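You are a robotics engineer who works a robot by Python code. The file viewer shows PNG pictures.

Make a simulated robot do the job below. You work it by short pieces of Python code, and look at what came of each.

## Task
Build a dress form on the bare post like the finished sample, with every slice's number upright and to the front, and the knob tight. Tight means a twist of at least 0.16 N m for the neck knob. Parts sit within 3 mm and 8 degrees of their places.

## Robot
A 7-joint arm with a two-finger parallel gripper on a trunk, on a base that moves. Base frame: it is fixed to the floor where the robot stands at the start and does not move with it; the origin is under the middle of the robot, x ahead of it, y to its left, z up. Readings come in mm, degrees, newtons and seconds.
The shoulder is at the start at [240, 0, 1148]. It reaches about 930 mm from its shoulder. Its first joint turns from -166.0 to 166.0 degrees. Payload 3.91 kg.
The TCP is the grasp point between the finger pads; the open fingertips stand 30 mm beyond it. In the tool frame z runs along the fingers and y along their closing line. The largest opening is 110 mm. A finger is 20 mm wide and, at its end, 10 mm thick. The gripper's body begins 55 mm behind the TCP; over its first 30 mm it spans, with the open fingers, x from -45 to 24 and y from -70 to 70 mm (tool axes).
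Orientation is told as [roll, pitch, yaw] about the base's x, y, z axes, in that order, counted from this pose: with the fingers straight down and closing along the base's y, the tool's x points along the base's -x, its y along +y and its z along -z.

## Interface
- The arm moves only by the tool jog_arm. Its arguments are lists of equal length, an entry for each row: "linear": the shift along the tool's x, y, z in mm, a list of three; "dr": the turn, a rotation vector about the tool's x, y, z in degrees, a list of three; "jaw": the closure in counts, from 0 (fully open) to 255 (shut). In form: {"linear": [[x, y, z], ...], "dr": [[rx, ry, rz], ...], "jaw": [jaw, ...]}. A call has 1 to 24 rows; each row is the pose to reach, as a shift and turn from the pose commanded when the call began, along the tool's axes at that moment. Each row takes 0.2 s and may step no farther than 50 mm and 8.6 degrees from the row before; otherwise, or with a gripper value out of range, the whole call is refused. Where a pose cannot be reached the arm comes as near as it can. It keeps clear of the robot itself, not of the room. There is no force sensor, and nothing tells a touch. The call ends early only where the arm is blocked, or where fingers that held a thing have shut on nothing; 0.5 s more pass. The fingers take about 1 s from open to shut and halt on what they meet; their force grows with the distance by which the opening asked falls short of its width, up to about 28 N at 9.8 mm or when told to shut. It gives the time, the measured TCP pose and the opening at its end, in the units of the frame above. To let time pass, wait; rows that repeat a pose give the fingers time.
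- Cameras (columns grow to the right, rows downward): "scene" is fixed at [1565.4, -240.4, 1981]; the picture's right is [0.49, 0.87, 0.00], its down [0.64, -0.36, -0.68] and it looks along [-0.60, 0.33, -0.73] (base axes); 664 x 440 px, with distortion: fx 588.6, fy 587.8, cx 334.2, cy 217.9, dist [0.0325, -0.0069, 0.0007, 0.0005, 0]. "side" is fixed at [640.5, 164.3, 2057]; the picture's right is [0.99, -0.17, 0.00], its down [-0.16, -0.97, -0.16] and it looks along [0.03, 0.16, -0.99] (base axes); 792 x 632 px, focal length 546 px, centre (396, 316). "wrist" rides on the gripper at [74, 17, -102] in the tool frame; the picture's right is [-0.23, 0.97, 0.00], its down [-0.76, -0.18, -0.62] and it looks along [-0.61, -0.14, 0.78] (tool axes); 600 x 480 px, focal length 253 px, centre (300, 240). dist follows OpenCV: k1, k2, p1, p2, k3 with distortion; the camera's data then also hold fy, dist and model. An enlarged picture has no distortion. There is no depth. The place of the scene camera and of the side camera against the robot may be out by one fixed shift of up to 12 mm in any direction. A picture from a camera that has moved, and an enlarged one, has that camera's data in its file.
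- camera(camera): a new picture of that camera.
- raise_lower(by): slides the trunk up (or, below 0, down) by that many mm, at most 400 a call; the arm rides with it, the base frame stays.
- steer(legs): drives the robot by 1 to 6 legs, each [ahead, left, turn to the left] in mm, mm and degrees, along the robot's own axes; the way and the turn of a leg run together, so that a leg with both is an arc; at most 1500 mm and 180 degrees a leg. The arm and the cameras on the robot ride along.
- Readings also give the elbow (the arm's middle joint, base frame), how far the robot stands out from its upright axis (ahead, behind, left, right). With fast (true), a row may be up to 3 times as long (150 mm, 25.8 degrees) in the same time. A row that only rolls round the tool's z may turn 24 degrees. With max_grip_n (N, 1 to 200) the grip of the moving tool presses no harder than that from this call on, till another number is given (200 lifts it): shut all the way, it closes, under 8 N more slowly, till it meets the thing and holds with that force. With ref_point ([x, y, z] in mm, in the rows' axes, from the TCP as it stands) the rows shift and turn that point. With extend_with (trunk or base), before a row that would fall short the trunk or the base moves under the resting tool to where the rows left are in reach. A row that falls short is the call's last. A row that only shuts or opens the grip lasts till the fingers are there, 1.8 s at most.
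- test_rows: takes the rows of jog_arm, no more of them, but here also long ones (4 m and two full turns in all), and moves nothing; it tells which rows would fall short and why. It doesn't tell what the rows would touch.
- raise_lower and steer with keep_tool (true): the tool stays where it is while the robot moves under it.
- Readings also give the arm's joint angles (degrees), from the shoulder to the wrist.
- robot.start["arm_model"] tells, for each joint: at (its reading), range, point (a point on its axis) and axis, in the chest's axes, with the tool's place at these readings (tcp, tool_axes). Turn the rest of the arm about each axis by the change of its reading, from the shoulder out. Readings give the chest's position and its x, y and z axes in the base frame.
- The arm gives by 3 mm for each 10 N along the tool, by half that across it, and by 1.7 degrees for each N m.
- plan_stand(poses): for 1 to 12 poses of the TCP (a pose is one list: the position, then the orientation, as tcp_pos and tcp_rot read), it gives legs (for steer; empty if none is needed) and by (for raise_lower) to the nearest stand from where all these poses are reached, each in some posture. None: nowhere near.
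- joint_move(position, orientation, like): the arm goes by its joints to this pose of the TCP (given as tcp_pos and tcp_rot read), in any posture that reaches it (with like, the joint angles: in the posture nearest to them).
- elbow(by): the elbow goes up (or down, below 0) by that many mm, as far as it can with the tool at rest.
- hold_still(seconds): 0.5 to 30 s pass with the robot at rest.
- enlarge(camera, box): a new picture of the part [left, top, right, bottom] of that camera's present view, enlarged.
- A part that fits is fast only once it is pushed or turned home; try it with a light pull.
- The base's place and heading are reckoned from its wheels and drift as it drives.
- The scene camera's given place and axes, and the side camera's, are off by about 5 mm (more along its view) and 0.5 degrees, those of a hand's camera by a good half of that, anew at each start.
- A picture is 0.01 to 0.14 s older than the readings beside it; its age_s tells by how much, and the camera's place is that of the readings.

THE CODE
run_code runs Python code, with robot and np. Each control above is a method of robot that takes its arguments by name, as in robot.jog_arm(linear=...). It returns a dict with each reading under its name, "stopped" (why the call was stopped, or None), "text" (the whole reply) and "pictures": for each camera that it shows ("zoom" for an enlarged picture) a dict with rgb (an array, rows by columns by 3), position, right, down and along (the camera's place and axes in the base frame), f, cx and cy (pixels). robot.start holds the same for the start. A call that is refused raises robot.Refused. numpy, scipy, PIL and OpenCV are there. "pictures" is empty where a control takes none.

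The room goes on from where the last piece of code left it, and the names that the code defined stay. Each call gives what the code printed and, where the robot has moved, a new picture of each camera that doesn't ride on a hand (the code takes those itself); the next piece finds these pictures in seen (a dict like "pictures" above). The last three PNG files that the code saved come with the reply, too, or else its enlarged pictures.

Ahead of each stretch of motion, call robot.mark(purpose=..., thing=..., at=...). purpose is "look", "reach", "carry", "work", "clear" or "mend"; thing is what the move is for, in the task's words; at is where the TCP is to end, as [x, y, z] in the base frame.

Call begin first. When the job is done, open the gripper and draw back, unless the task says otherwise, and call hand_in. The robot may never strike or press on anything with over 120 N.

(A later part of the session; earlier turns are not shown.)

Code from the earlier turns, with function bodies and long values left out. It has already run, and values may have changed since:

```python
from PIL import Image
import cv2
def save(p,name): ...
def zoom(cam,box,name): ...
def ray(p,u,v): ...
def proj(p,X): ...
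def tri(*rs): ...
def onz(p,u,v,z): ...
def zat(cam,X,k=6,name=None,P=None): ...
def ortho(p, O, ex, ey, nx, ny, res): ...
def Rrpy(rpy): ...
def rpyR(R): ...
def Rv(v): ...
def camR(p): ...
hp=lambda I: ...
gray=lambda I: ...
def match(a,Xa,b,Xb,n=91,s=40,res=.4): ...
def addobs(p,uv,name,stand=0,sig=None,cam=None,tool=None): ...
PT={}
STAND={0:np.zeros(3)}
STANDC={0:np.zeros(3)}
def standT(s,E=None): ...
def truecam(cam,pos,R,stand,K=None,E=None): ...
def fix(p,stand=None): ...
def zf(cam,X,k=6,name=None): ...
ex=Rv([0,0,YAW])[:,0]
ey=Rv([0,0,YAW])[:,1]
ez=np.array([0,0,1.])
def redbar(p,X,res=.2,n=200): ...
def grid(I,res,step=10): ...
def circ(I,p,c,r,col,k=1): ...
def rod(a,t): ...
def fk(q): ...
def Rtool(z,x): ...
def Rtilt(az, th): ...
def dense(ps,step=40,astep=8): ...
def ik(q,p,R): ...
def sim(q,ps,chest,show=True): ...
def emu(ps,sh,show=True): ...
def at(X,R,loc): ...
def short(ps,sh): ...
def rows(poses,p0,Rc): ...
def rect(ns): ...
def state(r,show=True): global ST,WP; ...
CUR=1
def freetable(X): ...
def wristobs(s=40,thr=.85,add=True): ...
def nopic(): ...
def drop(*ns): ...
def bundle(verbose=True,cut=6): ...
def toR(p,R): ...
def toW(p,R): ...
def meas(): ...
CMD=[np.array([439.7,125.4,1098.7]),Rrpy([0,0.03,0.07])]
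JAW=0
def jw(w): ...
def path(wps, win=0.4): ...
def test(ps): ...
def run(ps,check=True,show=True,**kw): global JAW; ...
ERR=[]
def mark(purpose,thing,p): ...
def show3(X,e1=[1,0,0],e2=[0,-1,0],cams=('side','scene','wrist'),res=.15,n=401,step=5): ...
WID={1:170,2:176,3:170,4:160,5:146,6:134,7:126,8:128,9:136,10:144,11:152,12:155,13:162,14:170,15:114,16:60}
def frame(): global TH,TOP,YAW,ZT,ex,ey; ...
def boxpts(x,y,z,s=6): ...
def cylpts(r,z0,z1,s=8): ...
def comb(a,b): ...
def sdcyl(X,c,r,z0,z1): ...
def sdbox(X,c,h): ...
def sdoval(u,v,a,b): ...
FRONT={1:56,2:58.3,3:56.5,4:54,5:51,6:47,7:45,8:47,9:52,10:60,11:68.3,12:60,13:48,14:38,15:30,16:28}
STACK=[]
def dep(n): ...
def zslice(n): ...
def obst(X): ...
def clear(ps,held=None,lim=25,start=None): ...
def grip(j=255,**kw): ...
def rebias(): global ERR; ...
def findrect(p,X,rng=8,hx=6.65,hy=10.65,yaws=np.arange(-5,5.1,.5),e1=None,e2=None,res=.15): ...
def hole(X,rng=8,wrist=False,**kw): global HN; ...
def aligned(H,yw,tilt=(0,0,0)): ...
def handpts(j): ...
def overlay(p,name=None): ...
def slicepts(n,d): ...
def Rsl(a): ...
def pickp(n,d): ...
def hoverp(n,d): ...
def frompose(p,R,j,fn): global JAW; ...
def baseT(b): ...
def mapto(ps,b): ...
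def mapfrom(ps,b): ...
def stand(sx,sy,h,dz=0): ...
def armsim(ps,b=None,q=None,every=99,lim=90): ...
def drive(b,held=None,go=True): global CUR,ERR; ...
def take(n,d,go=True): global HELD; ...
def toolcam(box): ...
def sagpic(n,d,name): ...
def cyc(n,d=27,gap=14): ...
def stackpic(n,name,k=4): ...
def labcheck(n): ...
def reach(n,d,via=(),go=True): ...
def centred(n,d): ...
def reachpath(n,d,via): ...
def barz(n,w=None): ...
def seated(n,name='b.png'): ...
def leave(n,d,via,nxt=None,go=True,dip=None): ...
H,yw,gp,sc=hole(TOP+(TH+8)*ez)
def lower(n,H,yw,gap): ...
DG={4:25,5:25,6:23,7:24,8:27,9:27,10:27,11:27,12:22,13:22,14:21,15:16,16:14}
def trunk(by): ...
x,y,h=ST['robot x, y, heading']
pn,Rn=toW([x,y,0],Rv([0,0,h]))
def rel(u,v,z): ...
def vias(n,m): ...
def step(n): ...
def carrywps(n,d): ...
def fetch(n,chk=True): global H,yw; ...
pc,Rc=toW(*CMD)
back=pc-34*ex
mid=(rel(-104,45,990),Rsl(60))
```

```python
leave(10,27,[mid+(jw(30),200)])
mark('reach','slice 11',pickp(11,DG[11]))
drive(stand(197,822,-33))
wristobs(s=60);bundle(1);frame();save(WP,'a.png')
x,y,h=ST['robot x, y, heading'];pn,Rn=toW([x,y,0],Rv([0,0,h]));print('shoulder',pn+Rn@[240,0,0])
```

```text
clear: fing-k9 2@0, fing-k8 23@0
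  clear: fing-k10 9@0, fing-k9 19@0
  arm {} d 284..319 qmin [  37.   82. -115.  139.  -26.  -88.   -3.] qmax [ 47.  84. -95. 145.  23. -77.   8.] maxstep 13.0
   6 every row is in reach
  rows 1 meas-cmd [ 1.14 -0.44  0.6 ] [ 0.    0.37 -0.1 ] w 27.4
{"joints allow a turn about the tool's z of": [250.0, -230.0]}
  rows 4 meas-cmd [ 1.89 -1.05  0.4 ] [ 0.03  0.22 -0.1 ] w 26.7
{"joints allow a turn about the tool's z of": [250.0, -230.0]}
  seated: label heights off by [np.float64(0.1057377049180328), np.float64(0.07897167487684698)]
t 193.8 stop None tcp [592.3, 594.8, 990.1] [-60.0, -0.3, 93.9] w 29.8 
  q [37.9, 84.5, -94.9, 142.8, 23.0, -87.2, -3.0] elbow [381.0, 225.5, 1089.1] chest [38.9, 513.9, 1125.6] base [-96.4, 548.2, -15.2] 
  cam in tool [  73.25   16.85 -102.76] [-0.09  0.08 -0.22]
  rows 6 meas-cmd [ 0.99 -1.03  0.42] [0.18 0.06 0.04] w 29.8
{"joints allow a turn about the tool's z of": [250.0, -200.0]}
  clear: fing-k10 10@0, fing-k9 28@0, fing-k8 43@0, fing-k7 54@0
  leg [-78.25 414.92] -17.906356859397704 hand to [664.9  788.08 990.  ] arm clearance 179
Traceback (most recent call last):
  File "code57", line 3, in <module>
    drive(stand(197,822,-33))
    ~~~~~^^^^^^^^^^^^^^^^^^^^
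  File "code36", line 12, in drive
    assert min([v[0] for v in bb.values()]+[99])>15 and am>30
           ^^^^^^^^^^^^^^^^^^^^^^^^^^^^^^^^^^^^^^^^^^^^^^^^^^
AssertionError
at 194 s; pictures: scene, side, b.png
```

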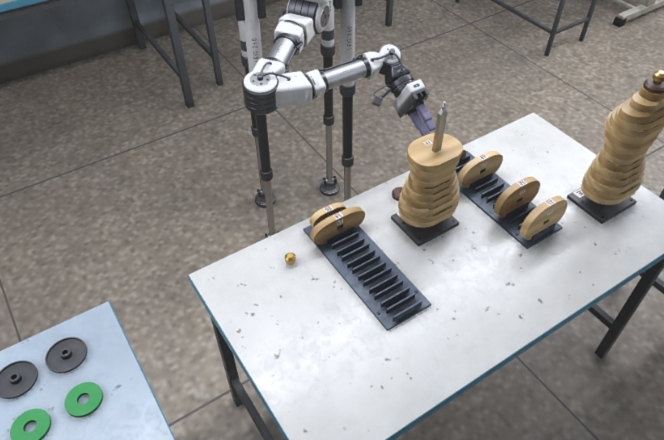

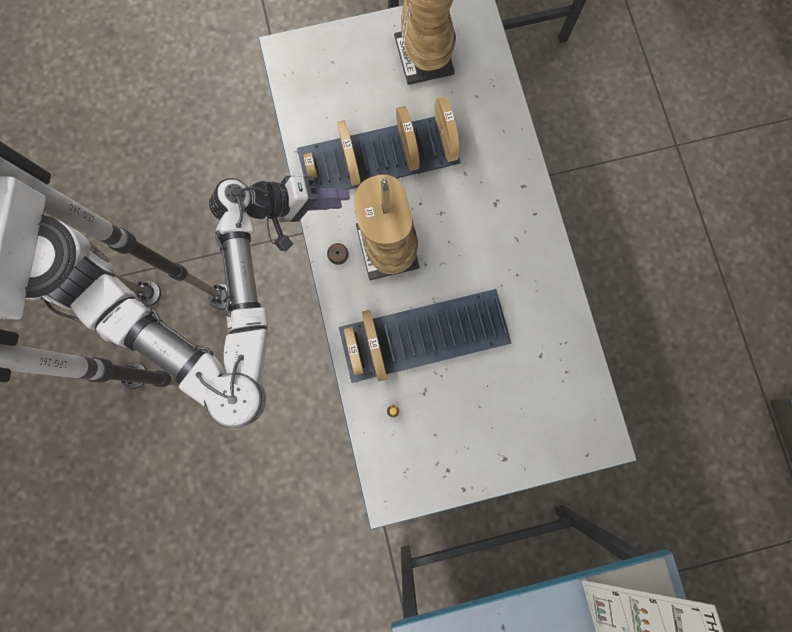

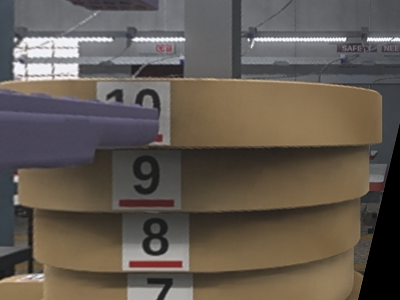

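```python
def drive(b,held=None,go=True,first=None,lim=15):
    global CUR,ERR
    x,y,h=ST['robot x, y, heading'];pn,Rn=toW([x,y,0],Rv([0,0,h]));h0=np.degrees(np.arctan2(Rn[1,0],Rn[0,0]));f0=np.zeros(3) if first is None else np.array(first,float)
    dh=b[2]-h0;dl=(Rn.T@(np.array([b[0],b[1],0])-pn-f0))[:2]
    def V(t): t=np.radians(t)+1e-9;return np.array([[np.sin(t),np.cos(t)-1],[1-np.cos(t),np.sin(t)]])/t
    if abs(dh)<1.5: dh=0
    leg=np.linalg.solve(V(dh),dl);pc,Rc=toW(*CMD);l=(Rn.T@(pc-pn),Rn.T@Rc);ps=[];am=1e9;P=fk(np.array(ST['joint angles']))[2]+[140,0,ST['chest position'][2]]
    A=np.vstack([np.linspace(P[1],P[3],15),np.linspace(P[3],P[5],15)])
    for f in np.linspace(0,1,12):
        pb=pn+f0+Rn@np.r_[V(dh*f)@leg*f,0];Rb=Rn@Rv([0,0,dh*f]);ps.append((pb+Rb@l[0],Rb@l[1],JAW));am=min(am,min(d.min() for d in obst(A@Rb.T+pb).values())-55)
    bb=clear(ps,held,lim=60);print('  leg',leg,dh,'hand to',ps[-1][0],'arm clearance %.0f'%am)
    if not go: return
    assert min([v[0] for v in bb.values()]+[99])>lim and am>30
    legs=([] if first is None else [[*map(float,(Rn.T@f0)[:2]),0.]])+[[float(leg[0]),float(leg[1]),float(dh)]]
    r=robot.steer(legs=legs)
    CUR+=1;STANDC[CUR]=STANDC[CUR-1].copy();STAND[CUR]=STAND[CUR-1].copy()
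    state(r);m=meas();CMD[:]=[m[0]-ERR[-1][0]*.5,m[1]];ERR=[(m[0]-CMD[0],np.zeros(3))]
    if r['stopped']: raise RuntimeError(r['text'])
drive(stand(197,822,-33),first=80*ey-8*ex,lim=9)
wristobs(s=60);bundle(1);frame();save(WP,'a.png')
x,y,h=ST['robot x, y, heading'];pn,Rn=toW([x,y,0],Rv([0,0,h]));print('shoulder',pn+Rn@[240,0,0])
```

```text
clear: fing-k10 14@0, fing-k9 32@0, fing-k8 47@0, fing-k7 58@0
  leg [-33.4 347.8] -17.906356859397704 hand to [664.9  788.08 990.  ] arm clearance 185
t 198.1 stop None tcp [673.7, 804.7, 990.7] [-60.0, -0.3, 76.4] w 29.8 
  q [37.9, 84.5, -94.9, 142.9, 22.8, -87.2, -2.9] elbow [360.9, 510.8, 1088.7] chest [121.8, 893.8, 1125.3] base [2.8, 966.3, -32.7] 
  cam in tool [  73.53   16.86 -102.97] [ 0.04  0.09 -0.05]
5 t105(5.8,9.9) t106(6.6,10.1) L11(6.1,10.4) L12(5.0,10.0) L13(3.7,9.1)
zt 720.41 0.47 tip [ 9.83 29.32] stand [ -9.25 -12.01  -0.12] [1.82 1.41 0.17] view [-0.02 -0.02 -0.88 -0.    0.06 -0.  ] top [ 692.84  555.14 1139.58] [1.77 1.13 0.76]
rms 0.29 []
shoulder [196.34 825.67   0.  ]
at 198 s; pictures: scene, side, a.png
```

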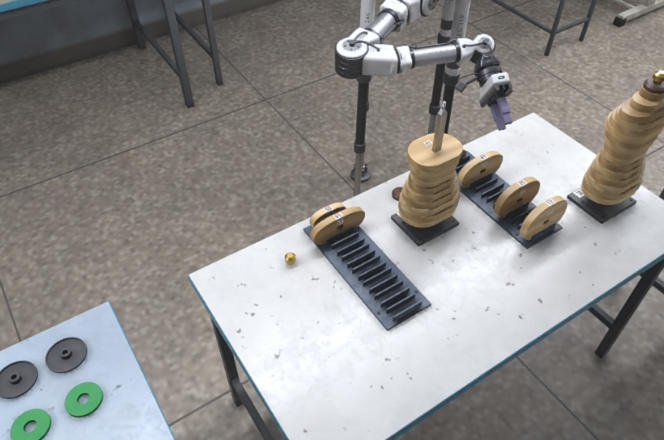

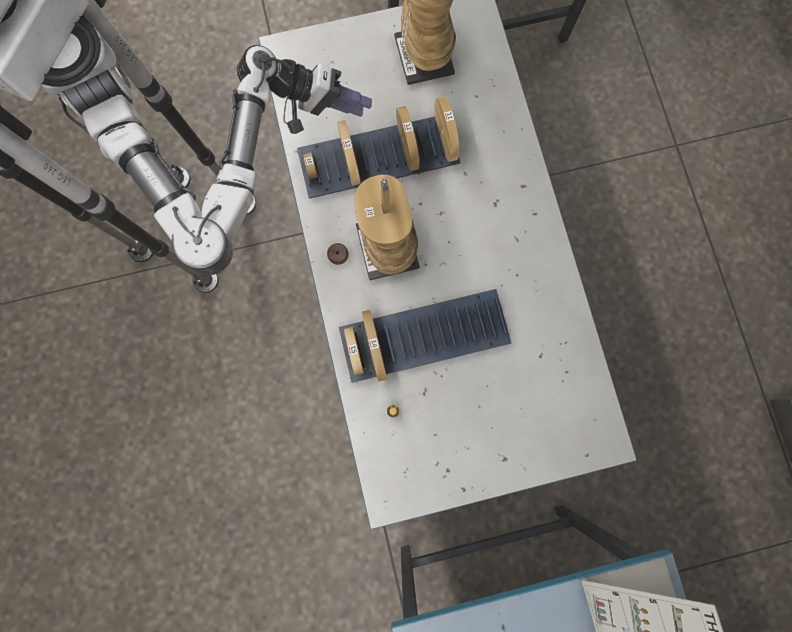

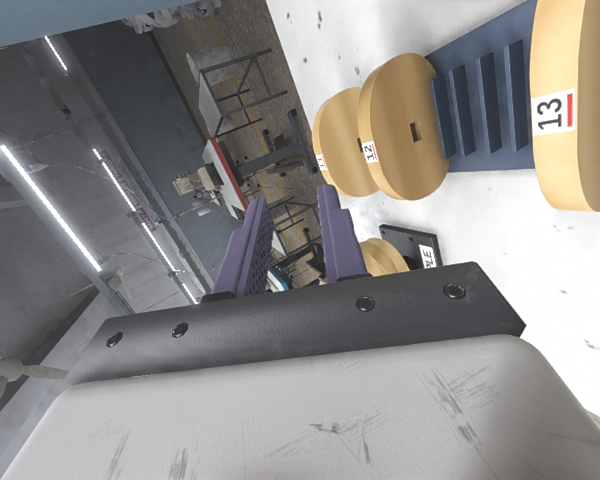

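```python
BIAS=1.0*ex
assert labcheck(11)
reach(11,DG[11])
fetch(11)
```

```text
label 11 0.99 [ 0.   -0.03  0.  ]
  clear: fing-s11 7@10
  arm {} d 307..693 qmin [ -9.  84. -94.  45.  26. -88. -73.] qmax [ 37.  89. -88. 141.  86. -78.  -4.] maxstep 15.0
t 200.9 stop None tcp [894.5, 822.1, 849.1] [-0.2, -0.3, 94.1] w 35.8 
  q [-8.3, 82.8, -88.4, 45.3, 84.0, -85.9, -73.1] elbow [547.7, 724.6, 1079.7] chest [121.9, 894.3, 1125.7] base [2.9, 966.6, -32.7] 
  cam in tool [  72.68   16.12 -101.44] [-0.11  0.17 -0.06]
  rows 13 meas-cmd [ 1.26  1.2  -0.94] [ 0.22 -0.13  0.02] w 35.8
{"joints allow a turn about the tool's z of": [240.0, -90.0]}
3 t102(-1.6,-0.5) t104(-1.5,0.7) L12(0.7,0.6)
zt 720.43 0.44 tip [ 9.84 29.23] stand [ -9.29 -12.64  -0.15] [1.72 1.32 0.15] view [ 0.03 -0.54  1.11  0.04 -0.06  0.02] top [ 692.84  555.17 1139.62] [1.77 1.12 0.76]
rms 0.29 []
  off grip: 1.4 0.4 -1.0
every row is in reach
  clear: held-rack1 -14@0, held-stud 12@18, held-table 13@0
  arm {'post': (90, 5), 'stud': (90, 5)} d 343..692 qmin [ -9.  71. -88.  45.  50. -89. -73.] qmax [ 82.  92. -68. 135.  85. -24. -46.] maxstep 13.0
  rows 1 meas-cmd [ 0.42  1.49 -0.85] [ 0.21 -0.04  0.03] w 20.9
{"joints allow a turn about the tool's z of": [240.0, -90.0]}
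t 206.2 stop None tcp [630.0, 563.3, 1156.7] [-89.7, -0.1, 94.3] w 20.9 
  q [82.2, 71.4, -74.9, 130.2, 66.3, -24.7, -73.0] elbow [94.0, 511.3, 1019.5] chest [122.1, 894.1, 1125.0] base [2.9, 966.6, -32.7] 
  cam in tool [  75.52   15.3  -101.57] [-0.05  0.14 -0.12]
  rows 19 meas-cmd [ 0.62 -0.26 -0.39] [0.02 0.33 0.09] w 20.9
{"joints allow a turn about the tool's z of": [270.0, -250.0]}
  hole rel post (-1.08 -0.04 26.6) gap 0.13 yaw -1.0 -0.5 score 0.62 0.90
at 206 s; pictures: scene, side, a.png
```

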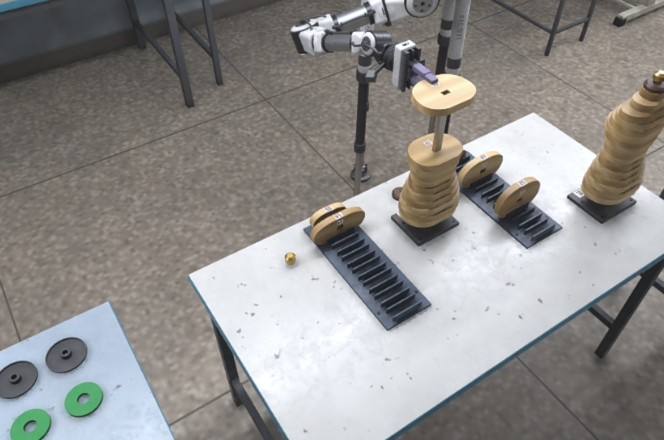

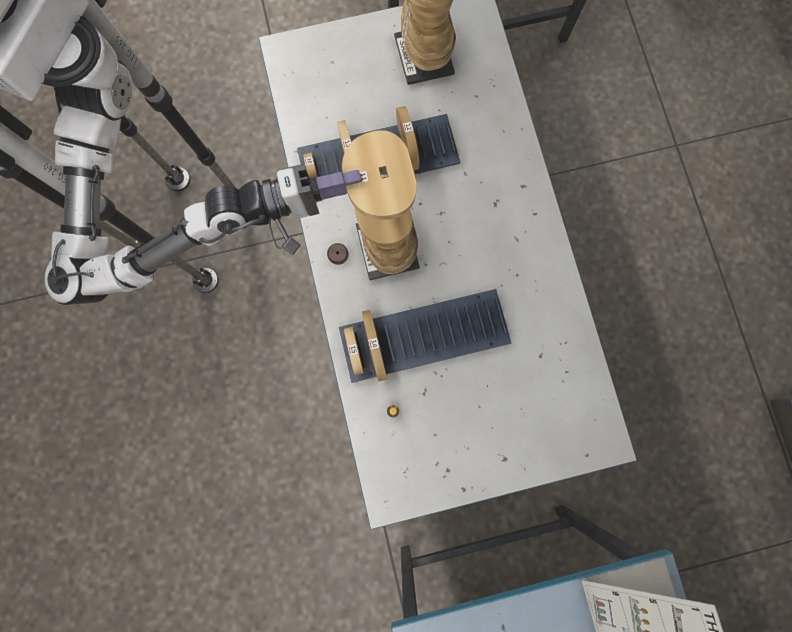

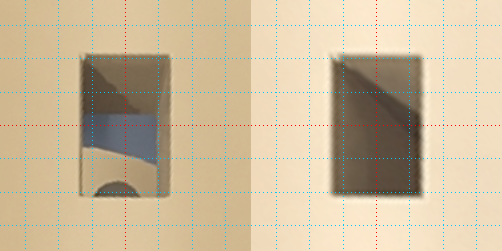

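```python
def vias(n,m):
    pk=pickp(m,DG[m]);s=np.sign((pk-TOP)@ey);z0=zslice(n)+14;z1=pk[2]+75;u=-max(FRONT[k] for k in range(max(1,n-4),n+1))-44
    return [(rel(u,s*38,z0-4),Rsl(66),jw(30),200),(rel(min(u+12,((pk-TOP)@ex+u)/2),s*145,z0+(z1-z0)*.55),Rsl(30),jw(34),230)]
DG[12]=19;BIAS=.5*ex
step(11)
```

```text
clear: fing-k10 5@9
  arm {} d 366..383 qmin [ 82.  64. -96. 127.  63. -25. -87.] qmax [ 88.  71. -75. 130.  66. -11. -73.] maxstep 4.0
t 208.4 stop None tcp [631.4, 562.9, 1015.9] [-89.8, 0.1, 94.8] w 20.9 
  q [88.6, 65.1, -96.9, 127.2, 62.5, -9.8, -86.7] elbow [65.9, 543.4, 970.0] chest [122.1, 894.2, 1125.1] base [2.9, 966.6, -32.7] 
  cam in tool [  72.69   15.69 -103.19] [ 0.07  0.13 -0.15]
  rows 10 meas-cmd [-0.04  1.75 -0.45] [-0.19  0.15 -0.15] w 20.9
{"joints allow a turn about the tool's z of": [290.0, -250.0]}
  clear: fing-k10 2@0, fing-k9 23@0
  clear: fing-s12 7@14, fing-k11 8@0, fing-k10 16@0, cam-k11 17@10
  arm {'k11': (48, 20), 'post': (88, 17), 'k10': (66, 20), 'k9': (85, 20)} d 305..594 qmin [  10.   66. -101.   81.   62.  -85.  -87.] qmax [ 94.  92. -86. 141.  89.  -4. -45.] maxstep 12.0
   17 every row is in reach
  rows 1 meas-cmd [-0.12  1.59 -0.79] [-0.19  0.21 -0.11] w 26.3
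{"joints allow a turn about the tool's z of": [290.0, -250.0]}
  rows 4 meas-cmd [ 0.47  0.65 -1.06] [-0.23  0.13 -0.16] w 25.7
{"joints allow a turn about the tool's z of": [290.0, -240.0]}
  seated: label heights off by [np.float64(0.24836956521739104), np.float64(0.15)]
  label 12 0.98 [-0.08 -0.01  0.  ]
t 214.4 stop None tcp [792.7, 815.4, 849.0] [-0.1, 0.1, 94.0] w 34.0 
  q [10.6, 86.2, -96.3, 81.4, 87.1, -83.2, -55.4] elbow [492.3, 620.5, 1097.6] chest [121.9, 894.2, 1125.0] base [2.9, 966.6, -32.7] 
  cam in tool [  74.94   15.87 -103.  ] [-0.   -0.07 -0.19]
  rows 17 meas-cmd [-0.65  0.08 -0.19] [-0.06 -0.1  -0.04] w 34.0
{"joints allow a turn about the tool's z of": [230.0, -110.0]}
3 t102(-0.3,0.3) t103(-0.4,0.1) t104(-0.3,-0.1)
zt 720.47 0.44 tip [ 9.84 29.21] stand [ -9.13 -12.59  -0.15] [1.7  1.28 0.15] view [ 0.26  0.08 -0.14 -0.01 -0.   -0.01] top [ 692.83  555.16 1139.66] [1.77 1.12 0.75]
rms 0.29 []
  off grip: -0.5 0.2 -0.2
every row is in reach
  clear: held-rack1 -14@0, held-table 13@0, held-stud 15@14
  arm {'k9': (88, 0), 'k10': (68, 0), 'k11': (49, 0), 'post': (90, 2)} d 331..593 qmin [ 10.  77. -96.  81.  50. -84. -62.] qmax [ 83.  94. -71. 137.  88. -19. -41.] maxstep 9.0
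  rows 1 meas-cmd [-0.64  0.13 -0.34] [-0.06 -0.1   0.01] w 20.6
{"joints allow a turn about the tool's z of": [230.0, -110.0]}
t 218.9 stop None tcp [631.7, 563.5, 1157.5] [-89.8, -0.2, 93.9] w 20.5 
  q [83.4, 77.8, -78.6, 130.4, 59.3, -18.8, -62.6] elbow [80.8, 506.5, 1058.7] chest [122.1, 894.2, 1125.3] base [2.9, 966.6, -32.7] 
  cam in tool [  73.15   18.2  -102.65] [ 0.01  0.16 -0.19]
  rows 17 meas-cmd [ 0.57  1.05 -1.08] [ 0.09  0.2  -0.32] w 20.5
{"joints allow a turn about the tool's z of": [270.0, -250.0]}
  hole rel post (-0.18 0.37 26.7) gap 0.15 yaw -1.5 -0.5 score 0.46 0.93
at 219 s; pictures: scene, side, b.png, a.png
```

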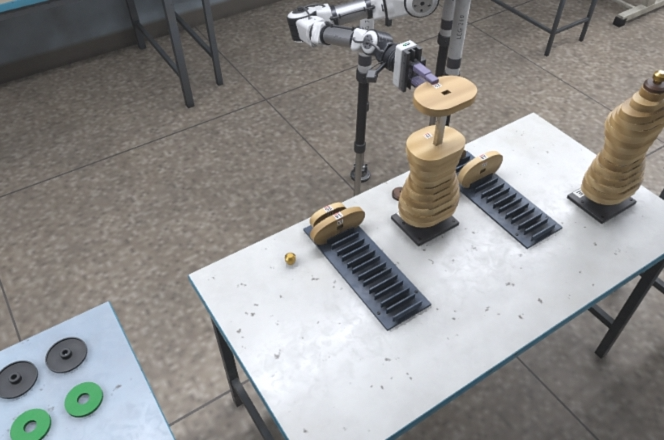

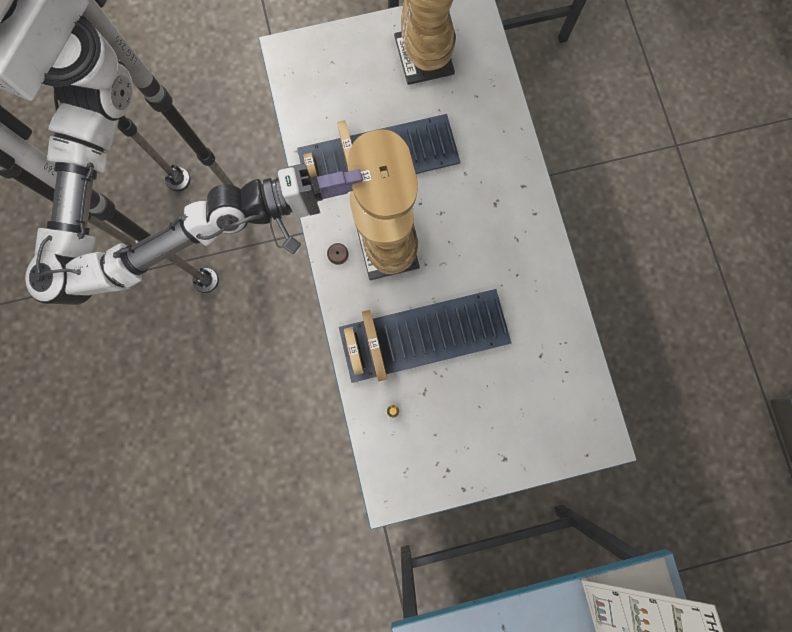

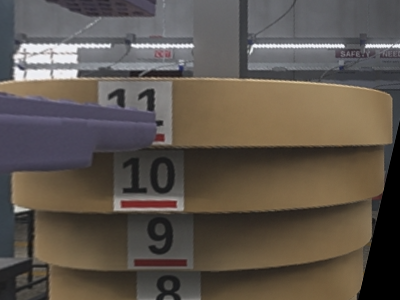

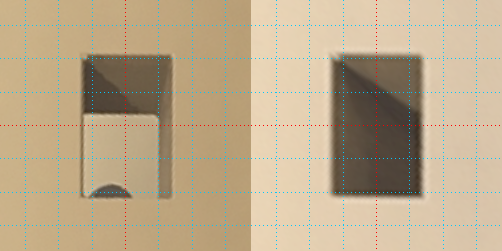

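```python
def findrect(p,X,rng=8,hx=6.65,hy=10.65,yaws=np.arange(-4,4.1,.5),e1=None,e2=None,res=.15):
    m=int((hy+2.5)/res)*2+1;s=int(rng/res);n=m+2*s
    I=cv2.GaussianBlur(np.log(gray(ortho(p,X,ex,ey,n,n,res))+8),(0,0),1.5);best=[]
    Gy,Gx=np.gradient(I);Gx=np.sqrt(abs(Gx)/res+.02).astype(np.float32);Gy=np.sqrt(abs(Gy)/res+.02).astype(np.float32)
    gx,gy=np.meshgrid(*[(np.arange(m)-(m-1)/2)*res]*2)
    for a in yaws:
        c,s_=np.cos(np.radians(a)),np.sin(np.radians(a));u,v=c*gx+s_*gy,-s_*gx+c*gy
        Kx=(np.exp(-(abs(u)-hx)**2/(2*.15**2))*(abs(v)<hy)).astype(np.float32);Ky=(np.exp(-(abs(v)-hy)**2/(2*.15**2))*(abs(u)<hx)).astype(np.float32)
        r=(cv2.matchTemplate(Gx,Kx,cv2.TM_CCORR)+cv2.matchTemplate(Gy,Ky,cv2.TM_CCORR))/(Kx.sum()+Ky.sum());_,mx,_,(j,i)=cv2.minMaxLoc(r);best.append((mx,a,(j-s)*res,(i-s)*res))
    mx,a,du,dv=max(best);return X+du*ex+dv*ey,a,mx
H,yw,_,_=hole(TOP+(TH+8)*ez);assert np.linalg.norm((H-TOP)[:2])<1
yw=-.5;DG[13]=21
step(12)
```

```text
hole rel post (0.19 0.12 27.1) gap 0.05 yaw 0.0 -0.5 score 0.80 1.03
  clear: fing-k11 3@8, fing-k10 24@8
  arm {} d 366..376 qmin [ 83.  69. -95. 128.  51. -18. -72.] qmax [ 87.  78. -79. 130.  59. -10. -63.] maxstep 4.0
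t 221.2 stop None tcp [631.6, 562.5, 1036.2] [-90.2, 0.2, 94.6] w 20.4 
  q [87.7, 69.3, -95.6, 128.2, 50.6, -8.7, -70.8] elbow [67.8, 534.5, 998.2] chest [122.2, 894.2, 1125.3] base [2.9, 966.6, -32.7] 
  cam in tool [  72.51   16.19 -103.11] [-0.09  0.13 -0.08]
  rows 9 meas-cmd [ 0.25  1.01 -1.51] [-0.23 -0.18 -0.11] w 20.4
{"joints allow a turn about the tool's z of": [290.0, -250.0]}
  clear: fing-k11 2@0, fing-k10 23@0
  clear: fing-k11 1@0, fing-s13 7@14, fing-k12 9@0, fing-k10 22@1
  arm {'k12': (73, 18), 'k11': (81, 18)} d 305..449 qmin [  26.   70. -108.  114.   51.  -73.  -71.] qmax [ 92. 103. -89. 141.  92.  -6. -39.] maxstep 9.0
   16 every row is in reach
Traceback (most recent call last):
  File "code61", line 13, in <module>
    step(12)
    ~~~~^^^^
  File "code49", line 13, in step
    lower(n,H,yw,14.5);leave(n,DG[n],vias(n,n+1),(n+1,DG[n+1]));fetch(n+1)
                       ~~~~~^^^^^^^^^^^^^^^^^^^^^^^^^^^^^^^^^^^
  File "code45", line 16, in leave
    if not(go and ok): STACK.remove(n);assert ok;return p1+ps
                                              ^^
AssertionError
at 221 s; pictures: scene, side, 1096_zoom.png, 1097_zoom.png
```

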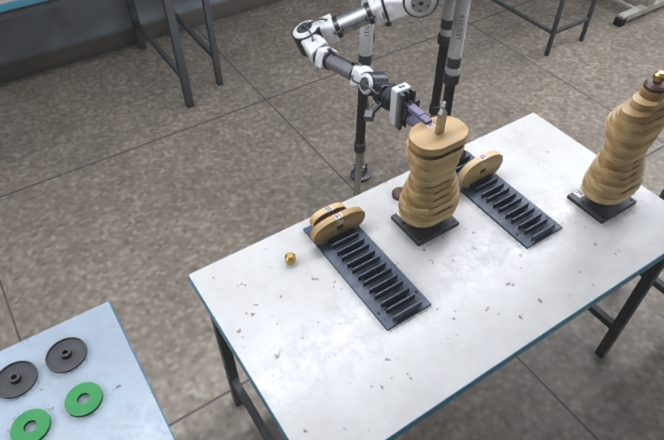

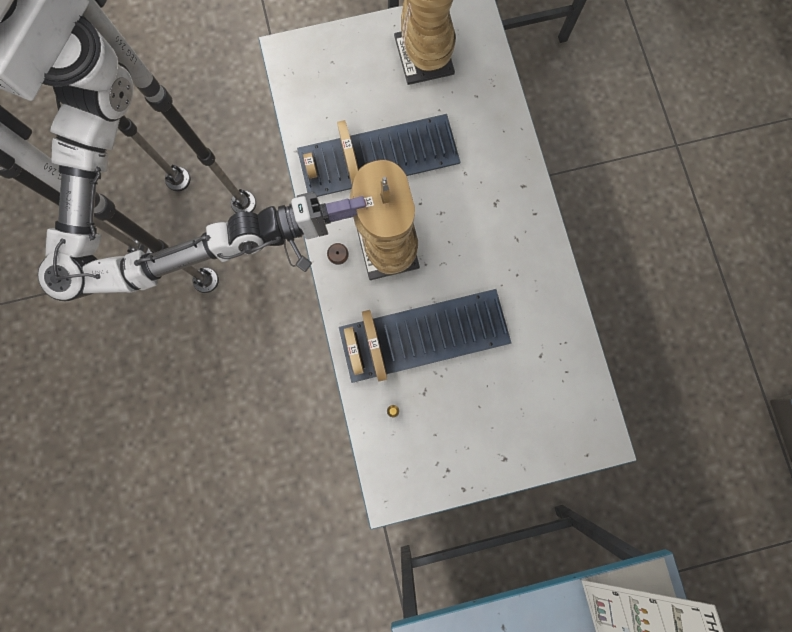

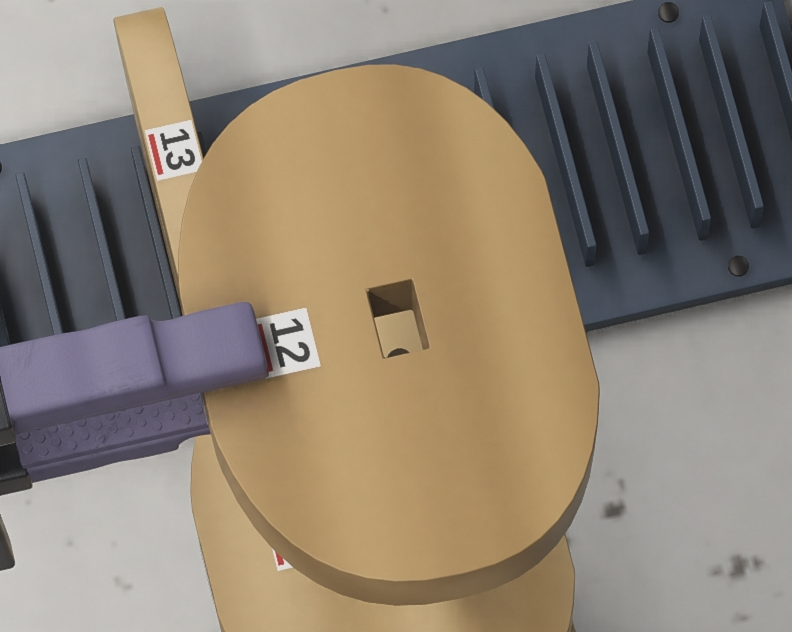

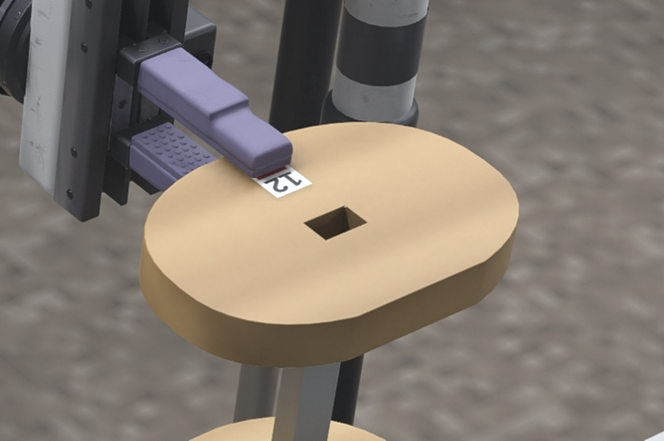

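```python
leave(12,DG[12]+9,vias(12,13),(13,DG[13]));fetch(13)
```

```text
clear: fing-k11 2@0, fing-k10 23@0
  clear: fing-s13 7@14, fing-k11 9@0, fing-k12 16@4
  arm {'k12': (73, 19), 'k11': (81, 19)} d 305..449 qmin [  26.   70. -108.  114.   51.  -73.  -71.] qmax [ 93. 104. -89. 141.  92.  -5. -39.] maxstep 9.0
   16 every row is in reach
  rows 1 meas-cmd [ 0.16  1.4  -1.75] [-0.09  0.04 -0.15] w 26.8
{"joints allow a turn about the tool's z of": [290.0, -250.0]}
  rows 4 meas-cmd [-1.56  1.1  -1.49] [ 0.04  0.21 -0.28] w 26.8
{"joints allow a turn about the tool's z of": [290.0, -250.0]}
  seated: label heights off by [np.float64(1.040214067278287), np.float64(0.9060379528464633)]
  label 13 0.97 [-0.01  0.07  0.  ]
t 226.5 stop None tcp [644.7, 804.5, 833.8] [0.0, -0.2, 94.0] w 36.7 
  q [27.0, 96.0, -107.9, 114.7, 88.2, -71.2, -39.7] elbow [413.8, 546.8, 1152.5] chest [121.7, 893.9, 1127.5] base [2.9, 966.6, -32.7] 
  cam in tool [  74.88   19.3  -101.66] [-0.13  0.1  -0.09]
  rows 16 meas-cmd [-0.6  -0.21  0.03] [ 0.14  0.08 -0.1 ] w 36.7
{"joints allow a turn about the tool's z of": [210.0, -130.0]}
3 t102(-4.7,-2.9) t103(-4.3,-2.7) L16(-1.7,-1.3)
zt 720.51 0.44 tip [ 9.85 29.13] stand [ -8.71 -12.09  -0.14] [1.68 1.25 0.15] view [ 1.04  0.71  0.36  0.05 -0.11  0.01] top [ 692.8   555.29 1139.77] [1.77 1.12 0.75]
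rms 0.29 []
  off grip: -0.1 0.2 -0.1
every row is in reach
  clear: held-rack1 -14@0, held-k12 -4@9, held-k11 4@8, held-table 13@0, held-stud 13@12, held-k10 14@8, fing-stud 22@15
  arm {'k11': (83, 0), 'k12': (75, 0)} d 305..448 qmin [  27.   83. -107.  115.   46.  -72.  -47.] qmax [ 82. 105. -74. 141.  90. -15. -34.] maxstep 8.0
Traceback (most recent call last):
  File "code62", line 1, in <module>
    leave(12,DG[12]+9,vias(12,13),(13,DG[13]));fetch(13)
                                               ~~~~~^^^^
  File "code51", line 11, in fetch
    take(n,d)
    ~~~~^^^^^
  File "code38", line 7, in take
    assert min([v[0] for k,v in b.items() if not(k[0]=='held' and v[1]<3 and k[1][:4] in('rack','tabl'))]+[99])>6
           ^^^^^^^^^^^^^^^^^^^^^^^^^^^^^^^^^^^^^^^^^^^^^^^^^^^^^^^^^^^^^^^^^^^^^^^^^^^^^^^^^^^^^^^^^^^^^^^^^^^^^^
AssertionError
at 227 s; pictures: scene, side, b.png
```

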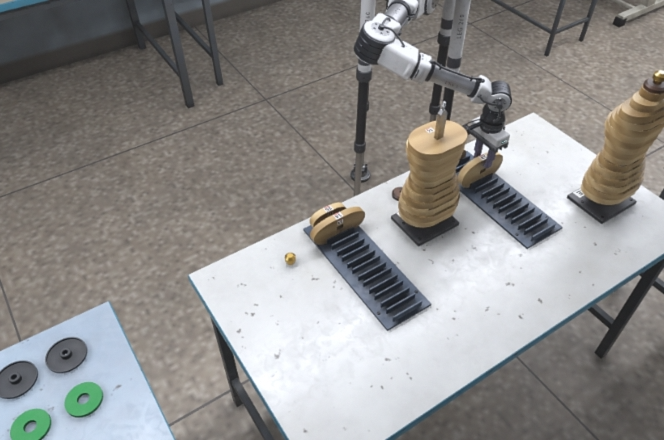

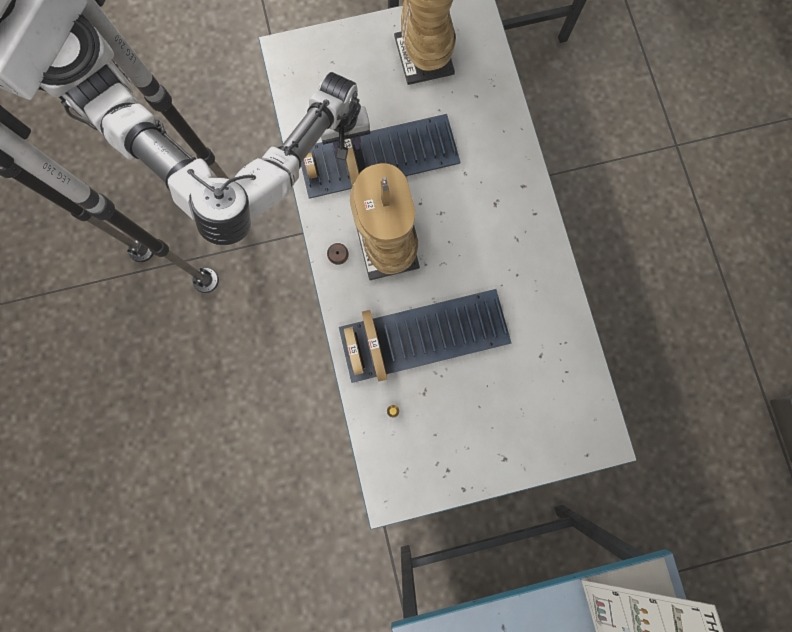

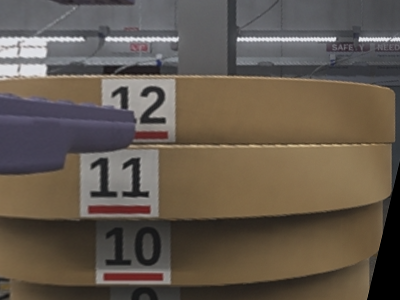

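```python
def carrywps(n,d):
    pk,hv=pickp(n,d),hoverp(n,d)-BIAS;s=np.sign((pk-TOP)@ey)
    zt=zslice(n-.5);u=(hv-TOP)@ex*.7+(pk-TOP)@ex*.3
    v2=rel(u,s*(WID[n]/2+85+32),min(zt+50,1120));v3=hv+s*(WID[n]/2+26)*ey+20*ez
    return [(pk+28*ez,Rsl(0),255,100),(pk+45*ez,Rsl(4),255,210),(v2,Rsl(62),255,235),(v3,Rsl(83),255,235),(hv+s*14*ey+9*ez,Rsl(90),255,200),(hv,Rsl(90),255,80)]
fetch(13,False)
```

```text
would fall short: row 2 (row 2: joint 4 at its end (1 is at the shoulder); short by 6.0 mm and 2.0 degrees; another posture of the arm reaches the last pose; with extend_with the robot looks for a place from which the rows are in reach)
Traceback (most recent call last):
  File "code63", line 6, in <module>
    fetch(13,False)
    ~~~~~^^^^^^^^^^
  File "code51", line 10, in fetch
    t=test([x+(255,) for x in cyc(n,d)[2:-1]]);print(t);assert t.startswith('every')
                                                               ~~~~~~~~~~~~^^^^^^^^^
AssertionError
at 227 s; pictures: scene, side
```

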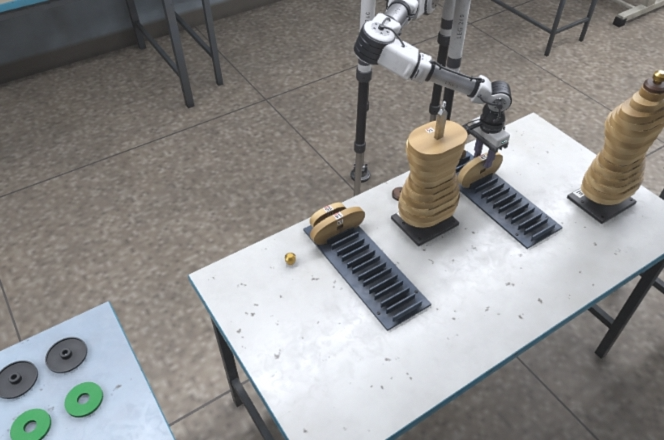

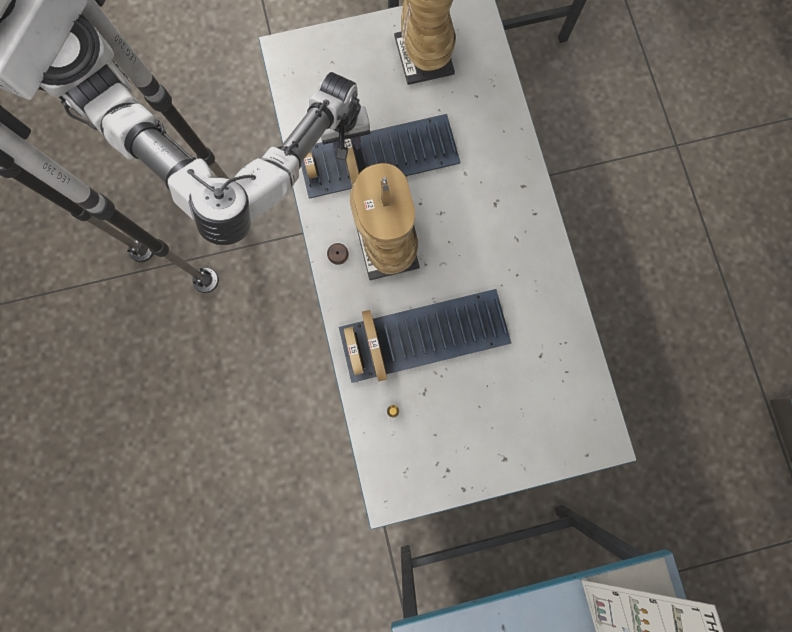

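```python
A2=48
def carrywps(n,d):
    pk,hv=pickp(n,d),hoverp(n,d)-BIAS;s=np.sign((pk-TOP)@ey)
    zt=zslice(n-.5);u=(hv-TOP)@ex*.7+(pk-TOP)@ex*.3+8
    v2=rel(u,s*(WID[n]/2+85+32),min(zt+50,1120));v3=hv+s*(WID[n]/2+26)*ey+22*ez+8*ex
    return [(pk+28*ez,Rsl(0),255,100),(pk+45*ez,Rsl(4),255,210),(v2,Rsl(A2),255,235),(v3,Rsl(77),255,235),(hv+s*14*ey+9*ez,Rsl(90),255,200),(hv,Rsl(90),255,80)]
fetch(13,False)
```

```text
every row is in reach
  clear: held-rack1 -14@0, held-table 13@0, held-stud 15@12, fing-stud 22@15
  arm {'k11': (83, 0), 'k12': (75, 0)} d 308..448 qmin [  27.   82. -107.  115.   48.  -72.  -50.] qmax [ 81. 107. -72. 141.  90. -15. -30.] maxstep 8.0
  rows 1 meas-cmd [-0.57 -0.21  0.18] [ 0.14  0.05 -0.04] w 20.4
{"joints allow a turn about the tool's z of": [210.0, -130.0]}
t 231.4 stop None tcp [645.0, 562.2, 1156.9] [-90.3, 0.1, 94.4] w 20.4 
  q [82.0, 82.6, -81.0, 128.6, 51.3, -14.7, -52.5] elbow [91.1, 501.0, 1082.1] chest [122.6, 894.5, 1125.3] base [2.9, 966.6, -32.7] 
  cam in tool [  73.21   16.19 -102.81] [-0.12  0.24 -0.03]
  rows 17 meas-cmd [-0.68 -1.04 -0.79] [-0.1  -0.25  0.13] w 20.4
{"joints allow a turn about the tool's z of": [270.0, -240.0]}
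  hole rel post (-0.54 -0.48 27.2) gap 0.14 yaw -0.5 0.0 score 0.83 1.00
at 231 s; pictures: scene, side, a.png
```

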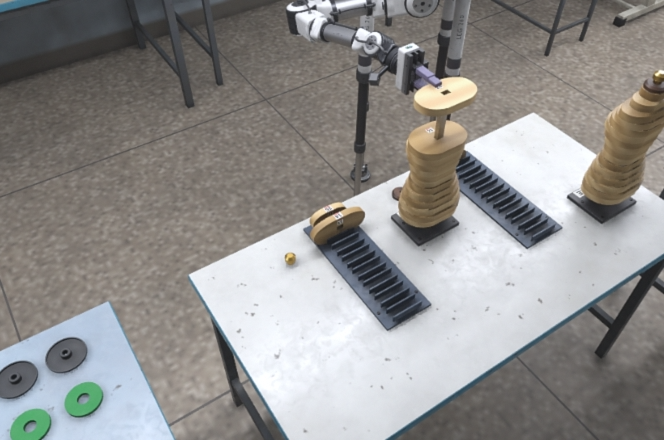

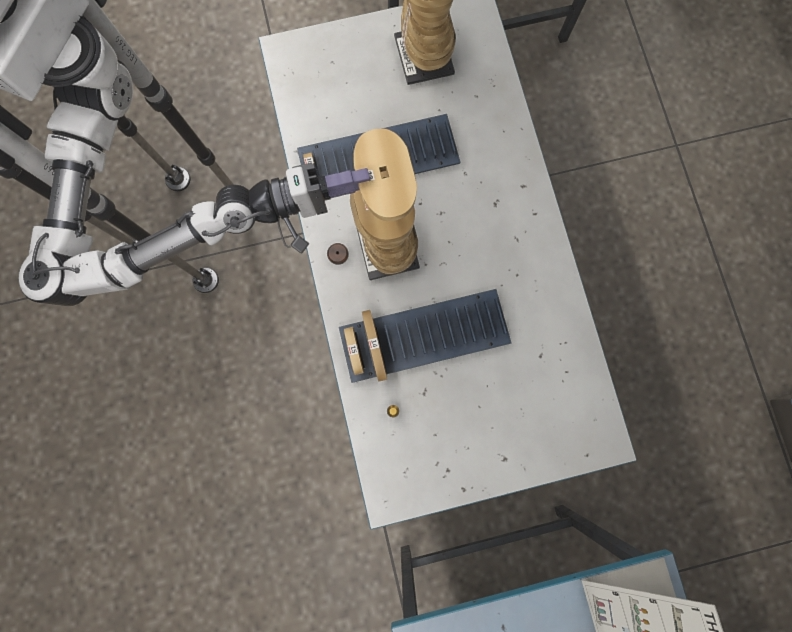

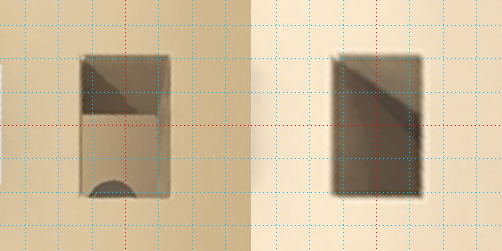

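```python
lower(13,H,yw,19.5)
mid=(rel(-118,-45,1046),Rsl(66))
leave(13,DG[13]+13,[mid+(jw(30),200)],dip=(8,4.5))
mark('reach','slice 14',pickp(14,DG[14]))
drive(stand(128,485,-15),lim=12)
wristobs(s=60);bundle(1);frame();save(WP,'a.png')
x,y,h=ST['robot x, y, heading'];pn,Rn=toW([x,y,0],Rv([0,0,h]));print('shoulder',pn+Rn@[240,0,0])
```

```text
clear: fing-k12 5@7, fing-post 19@3, fing-stud 22@2
  arm {} d 374..379 qmin [ 81.  72. -92. 128.  42. -16. -58.] qmax [ 84.  82. -81. 129.  50. -12. -52.] maxstep 3.0
t 233.2 stop None tcp [645.6, 561.4, 1062.7] [-90.3, 0.1, 94.4] w 20.4 
  q [84.0, 72.2, -92.0, 127.7, 41.9, -10.8, -57.7] elbow [85.0, 513.4, 1011.4] chest [122.3, 894.6, 1125.4] base [2.8, 966.6, -32.7] 
  cam in tool [  71.26   15.69 -102.05] [-0.15  0.25 -0.11]
  rows 8 meas-cmd [-0.15 -0.73 -0.88] [-0.14 -0.24 -0.12] w 20.4
{"joints allow a turn about the tool's z of": [280.0, -250.0]}
  clear: fing-k12 2@0, fing-k11 19@2, fing-post 24@0
  clear: fing-k12 10@0, fing-k11 17@1, fing-k13 23@0
  arm {} d 358..389 qmin [  84.   72. -106.  126.   42.  -11.  -58.] qmax [ 91. 119. -92. 132.  60.   7. -46.] maxstep 15.0
   5 every row is in reach
  rows 1 meas-cmd [-0.22 -1.09 -1.37] [-0.1  -0.1  -0.06] w 26.6
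{"joints allow a turn about the tool's z of": [280.0, -250.0]}
  rows 6 meas-cmd [ 0.8   0.07 -0.91] [-0.14 -0.2  -0.19] w 26.2
{"joints allow a turn about the tool's z of": [280.0, -250.0]}
  seated: label heights off by [np.float64(-0.16706846673095513), np.float64(-0.09786144578313269)]
t 238.3 stop None tcp [586.6, 515.5, 1046.1] [-65.9, 0.1, 94.3] w 29.3 
  q [90.4, 84.2, -86.4, 125.8, 90.7, -30.4, -93.7] elbow [40.2, 521.2, 1087.6] chest [122.5, 894.6, 1125.4] base [2.9, 966.6, -32.7] 
  cam in tool [  74.67   17.35 -101.65] [ 0.02  0.02 -0.  ]
  rows 5 meas-cmd [0.04 1.04 0.06] [-0.11  0.08  0.15] w 29.3
{"joints allow a turn about the tool's z of": [320.0, -70.0]}
  clear: fing-k12 31@0, fing-k11 32@0, fing-k13 36@0, fing-k10 47@0
  leg [  75.41 -415.94] 17.844822375093827 hand to [ 590.02  293.45 1046.  ] arm clearance 212
t 242.2 stop None tcp [589.9, 281.9, 1045.0] [-65.9, 0.1, 111.0] w 29.3 
  q [90.4, 84.1, -86.5, 125.8, 90.6, -30.4, -93.7] elbow [64.0, 131.0, 1088.3] chest [36.6, 513.2, 1124.6] base [-98.9, 553.2, -15.8] 
  cam in tool [  73.4    17.26 -102.68] [ 0.1   0.11 -0.02]
16 t105(2.8,-13.1) t106(2.6,-14.4) t108(2.0,-13.5) t110(1.8,-14.8) t111(1.1,-14.4) t112(1.0,-14.1) t113(0.8,-12.5) t114(0.5,-12.1) t115(-0.1,-14.0) t116(-0.4,-14.5) t117(-0.6,-14.5) cap(1.0,-9.5) L14(-1.5,-10.4) front0(0.7,-10.2) front1(1.1,-10.2) front2(1.5,-10.0)
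zt 720.52 0.43 tip [ 9.85 29.11] stand [-8.51 -0.76  0.42] [1.76 1.27 0.16] view [-0.02 -0.   -0.06 -0.04 -0.    0.  ] top [ 692.86  555.3  1139.78] [1.75 1.11 0.74]
rms 0.29 []
shoulder [123.26 482.99   0.  ]
at 242 s; pictures: scene, side, b.png, a.png
```

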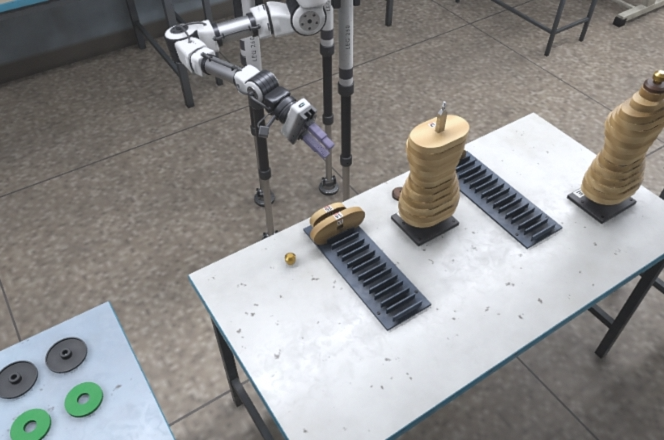

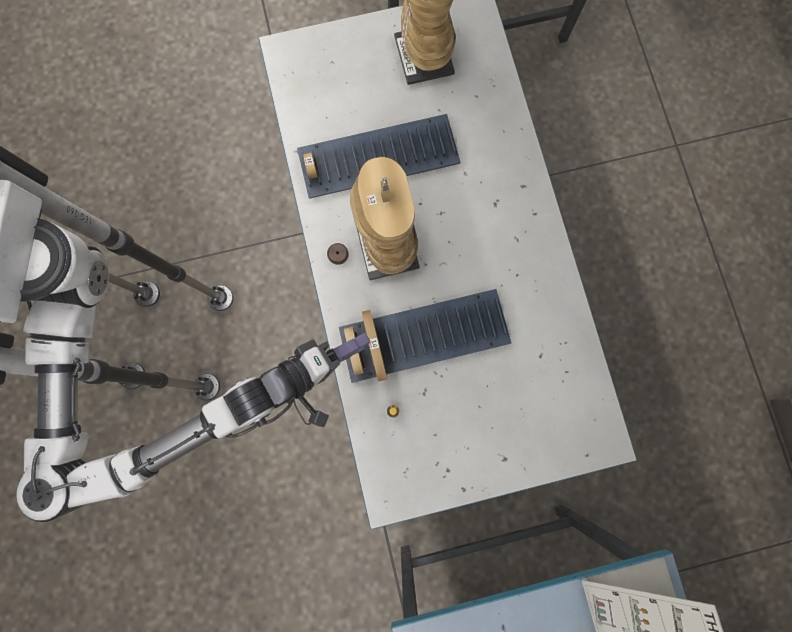

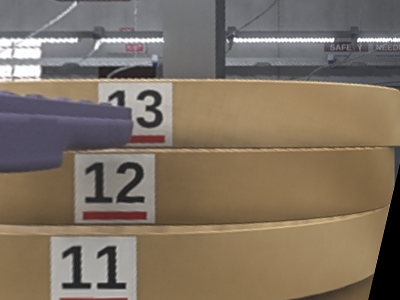

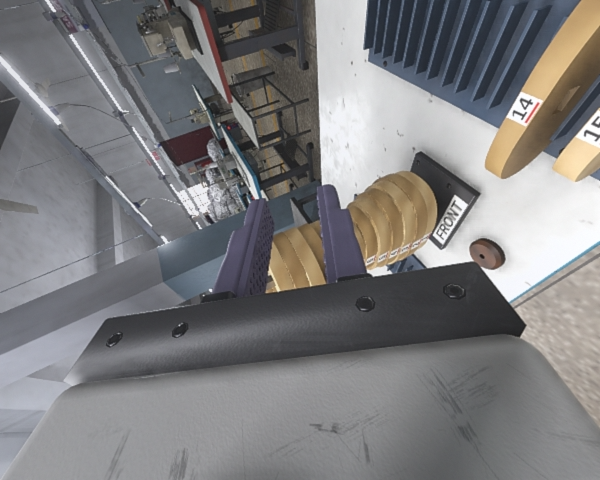

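```python
out=[]
for n in (14,16):
    X=PT['L%d'%n]+17.6*ex-30*ez;out.append(grid(np.clip((ortho(zf('scene',X),X,ey,-ez,601,401,.2)/255.)**.6*255,0,255).astype(np.uint8),.2))
Image.fromarray(np.hstack(out)).save('c.png')
DG[14]=17;A2=55;BIAS=.8*ex-.7*ey
assert labcheck(14)
reach(14,DG[14])
fetch(14)
```

```text
label 14 0.94 [ 0.12 -0.04  0.  ]
  clear: fing-s14 7@11, fing-s15 12@12
  arm {} d 394..535 qmin [  49.   85. -111.   96.   86.  -70.  -92.] qmax [ 90. 102. -87. 125.  97. -32. -64.] maxstep 6.0
t 245.1 stop None tcp [628.4, 312.3, 819.6] [-0.1, 0.0, 93.7] w 35.6 
  q [48.8, 95.6, -109.8, 96.4, 93.7, -69.6, -63.7] elbow [315.3, 172.6, 1147.1] chest [38.0, 511.6, 1125.0] base [-98.9, 552.9, -15.8] 
  cam in tool [  73.86   16.82 -103.53] [ 0.15 -0.09 -0.1 ]
  rows 13 meas-cmd [ 1.82  1.39 -0.54] [ 0.06 -0.17  0.17] w 35.6
{"joints allow a turn about the tool's z of": [250.0, -100.0]}
1 L15(2.4,-0.0)
zt 720.36 0.42 tip [ 9.85 29.27] stand [-9.75 -0.76  0.44] [1.7  1.15 0.16] view [-0.91 -0.03  0.22  0.    0.03  0.01] top [ 692.89  555.34 1139.64] [1.75 1.11 0.74]
rms 0.29 []
  off grip: 0.7 1.3 -0.3
every row is in reach
  clear: held-rack-1 -14@0, held-stud 12@16, held-table 13@0, fing-stud 15@15, fing-s15 19@0
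  arm {} d 324..535 qmin [  44.   93. -109.   96.    6.  -75.  -64.] qmax [ 70. 107. -77. 138.  95. -46.  -1.] maxstep 11.0
  rows 1 meas-cmd [ 1.97  1.44 -0.64] [ 0.06 -0.24  0.18] w 20.4
{"joints allow a turn about the tool's z of": [250.0, -100.0]}
t 249.8 stop None tcp [653.9, 553.0, 1158.2] [-90.1, -0.3, 93.6] w 20.4 
  q [43.2, 92.3, -84.6, 138.2, 5.9, -75.6, -1.6] elbow [347.0, 192.9, 1143.4] chest [38.1, 511.6, 1125.4] base [-98.9, 552.9, -15.9] 
  cam in tool [  72.87   15.64 -101.2 ] [-0.07  0.02 -0.16]
  rows 17 meas-cmd [-0.12 -0.21  0.89] [ 0.22 -0.05  0.03] w 20.4
{"joints allow a turn about the tool's z of": [360.0, -200.0]}
  hole rel post (1.35 -1.58 29.2) gap 0.05 yaw 0.0 0.0 score 0.79 1.06
at 250 s; pictures: scene, side, c.png, a.png
```

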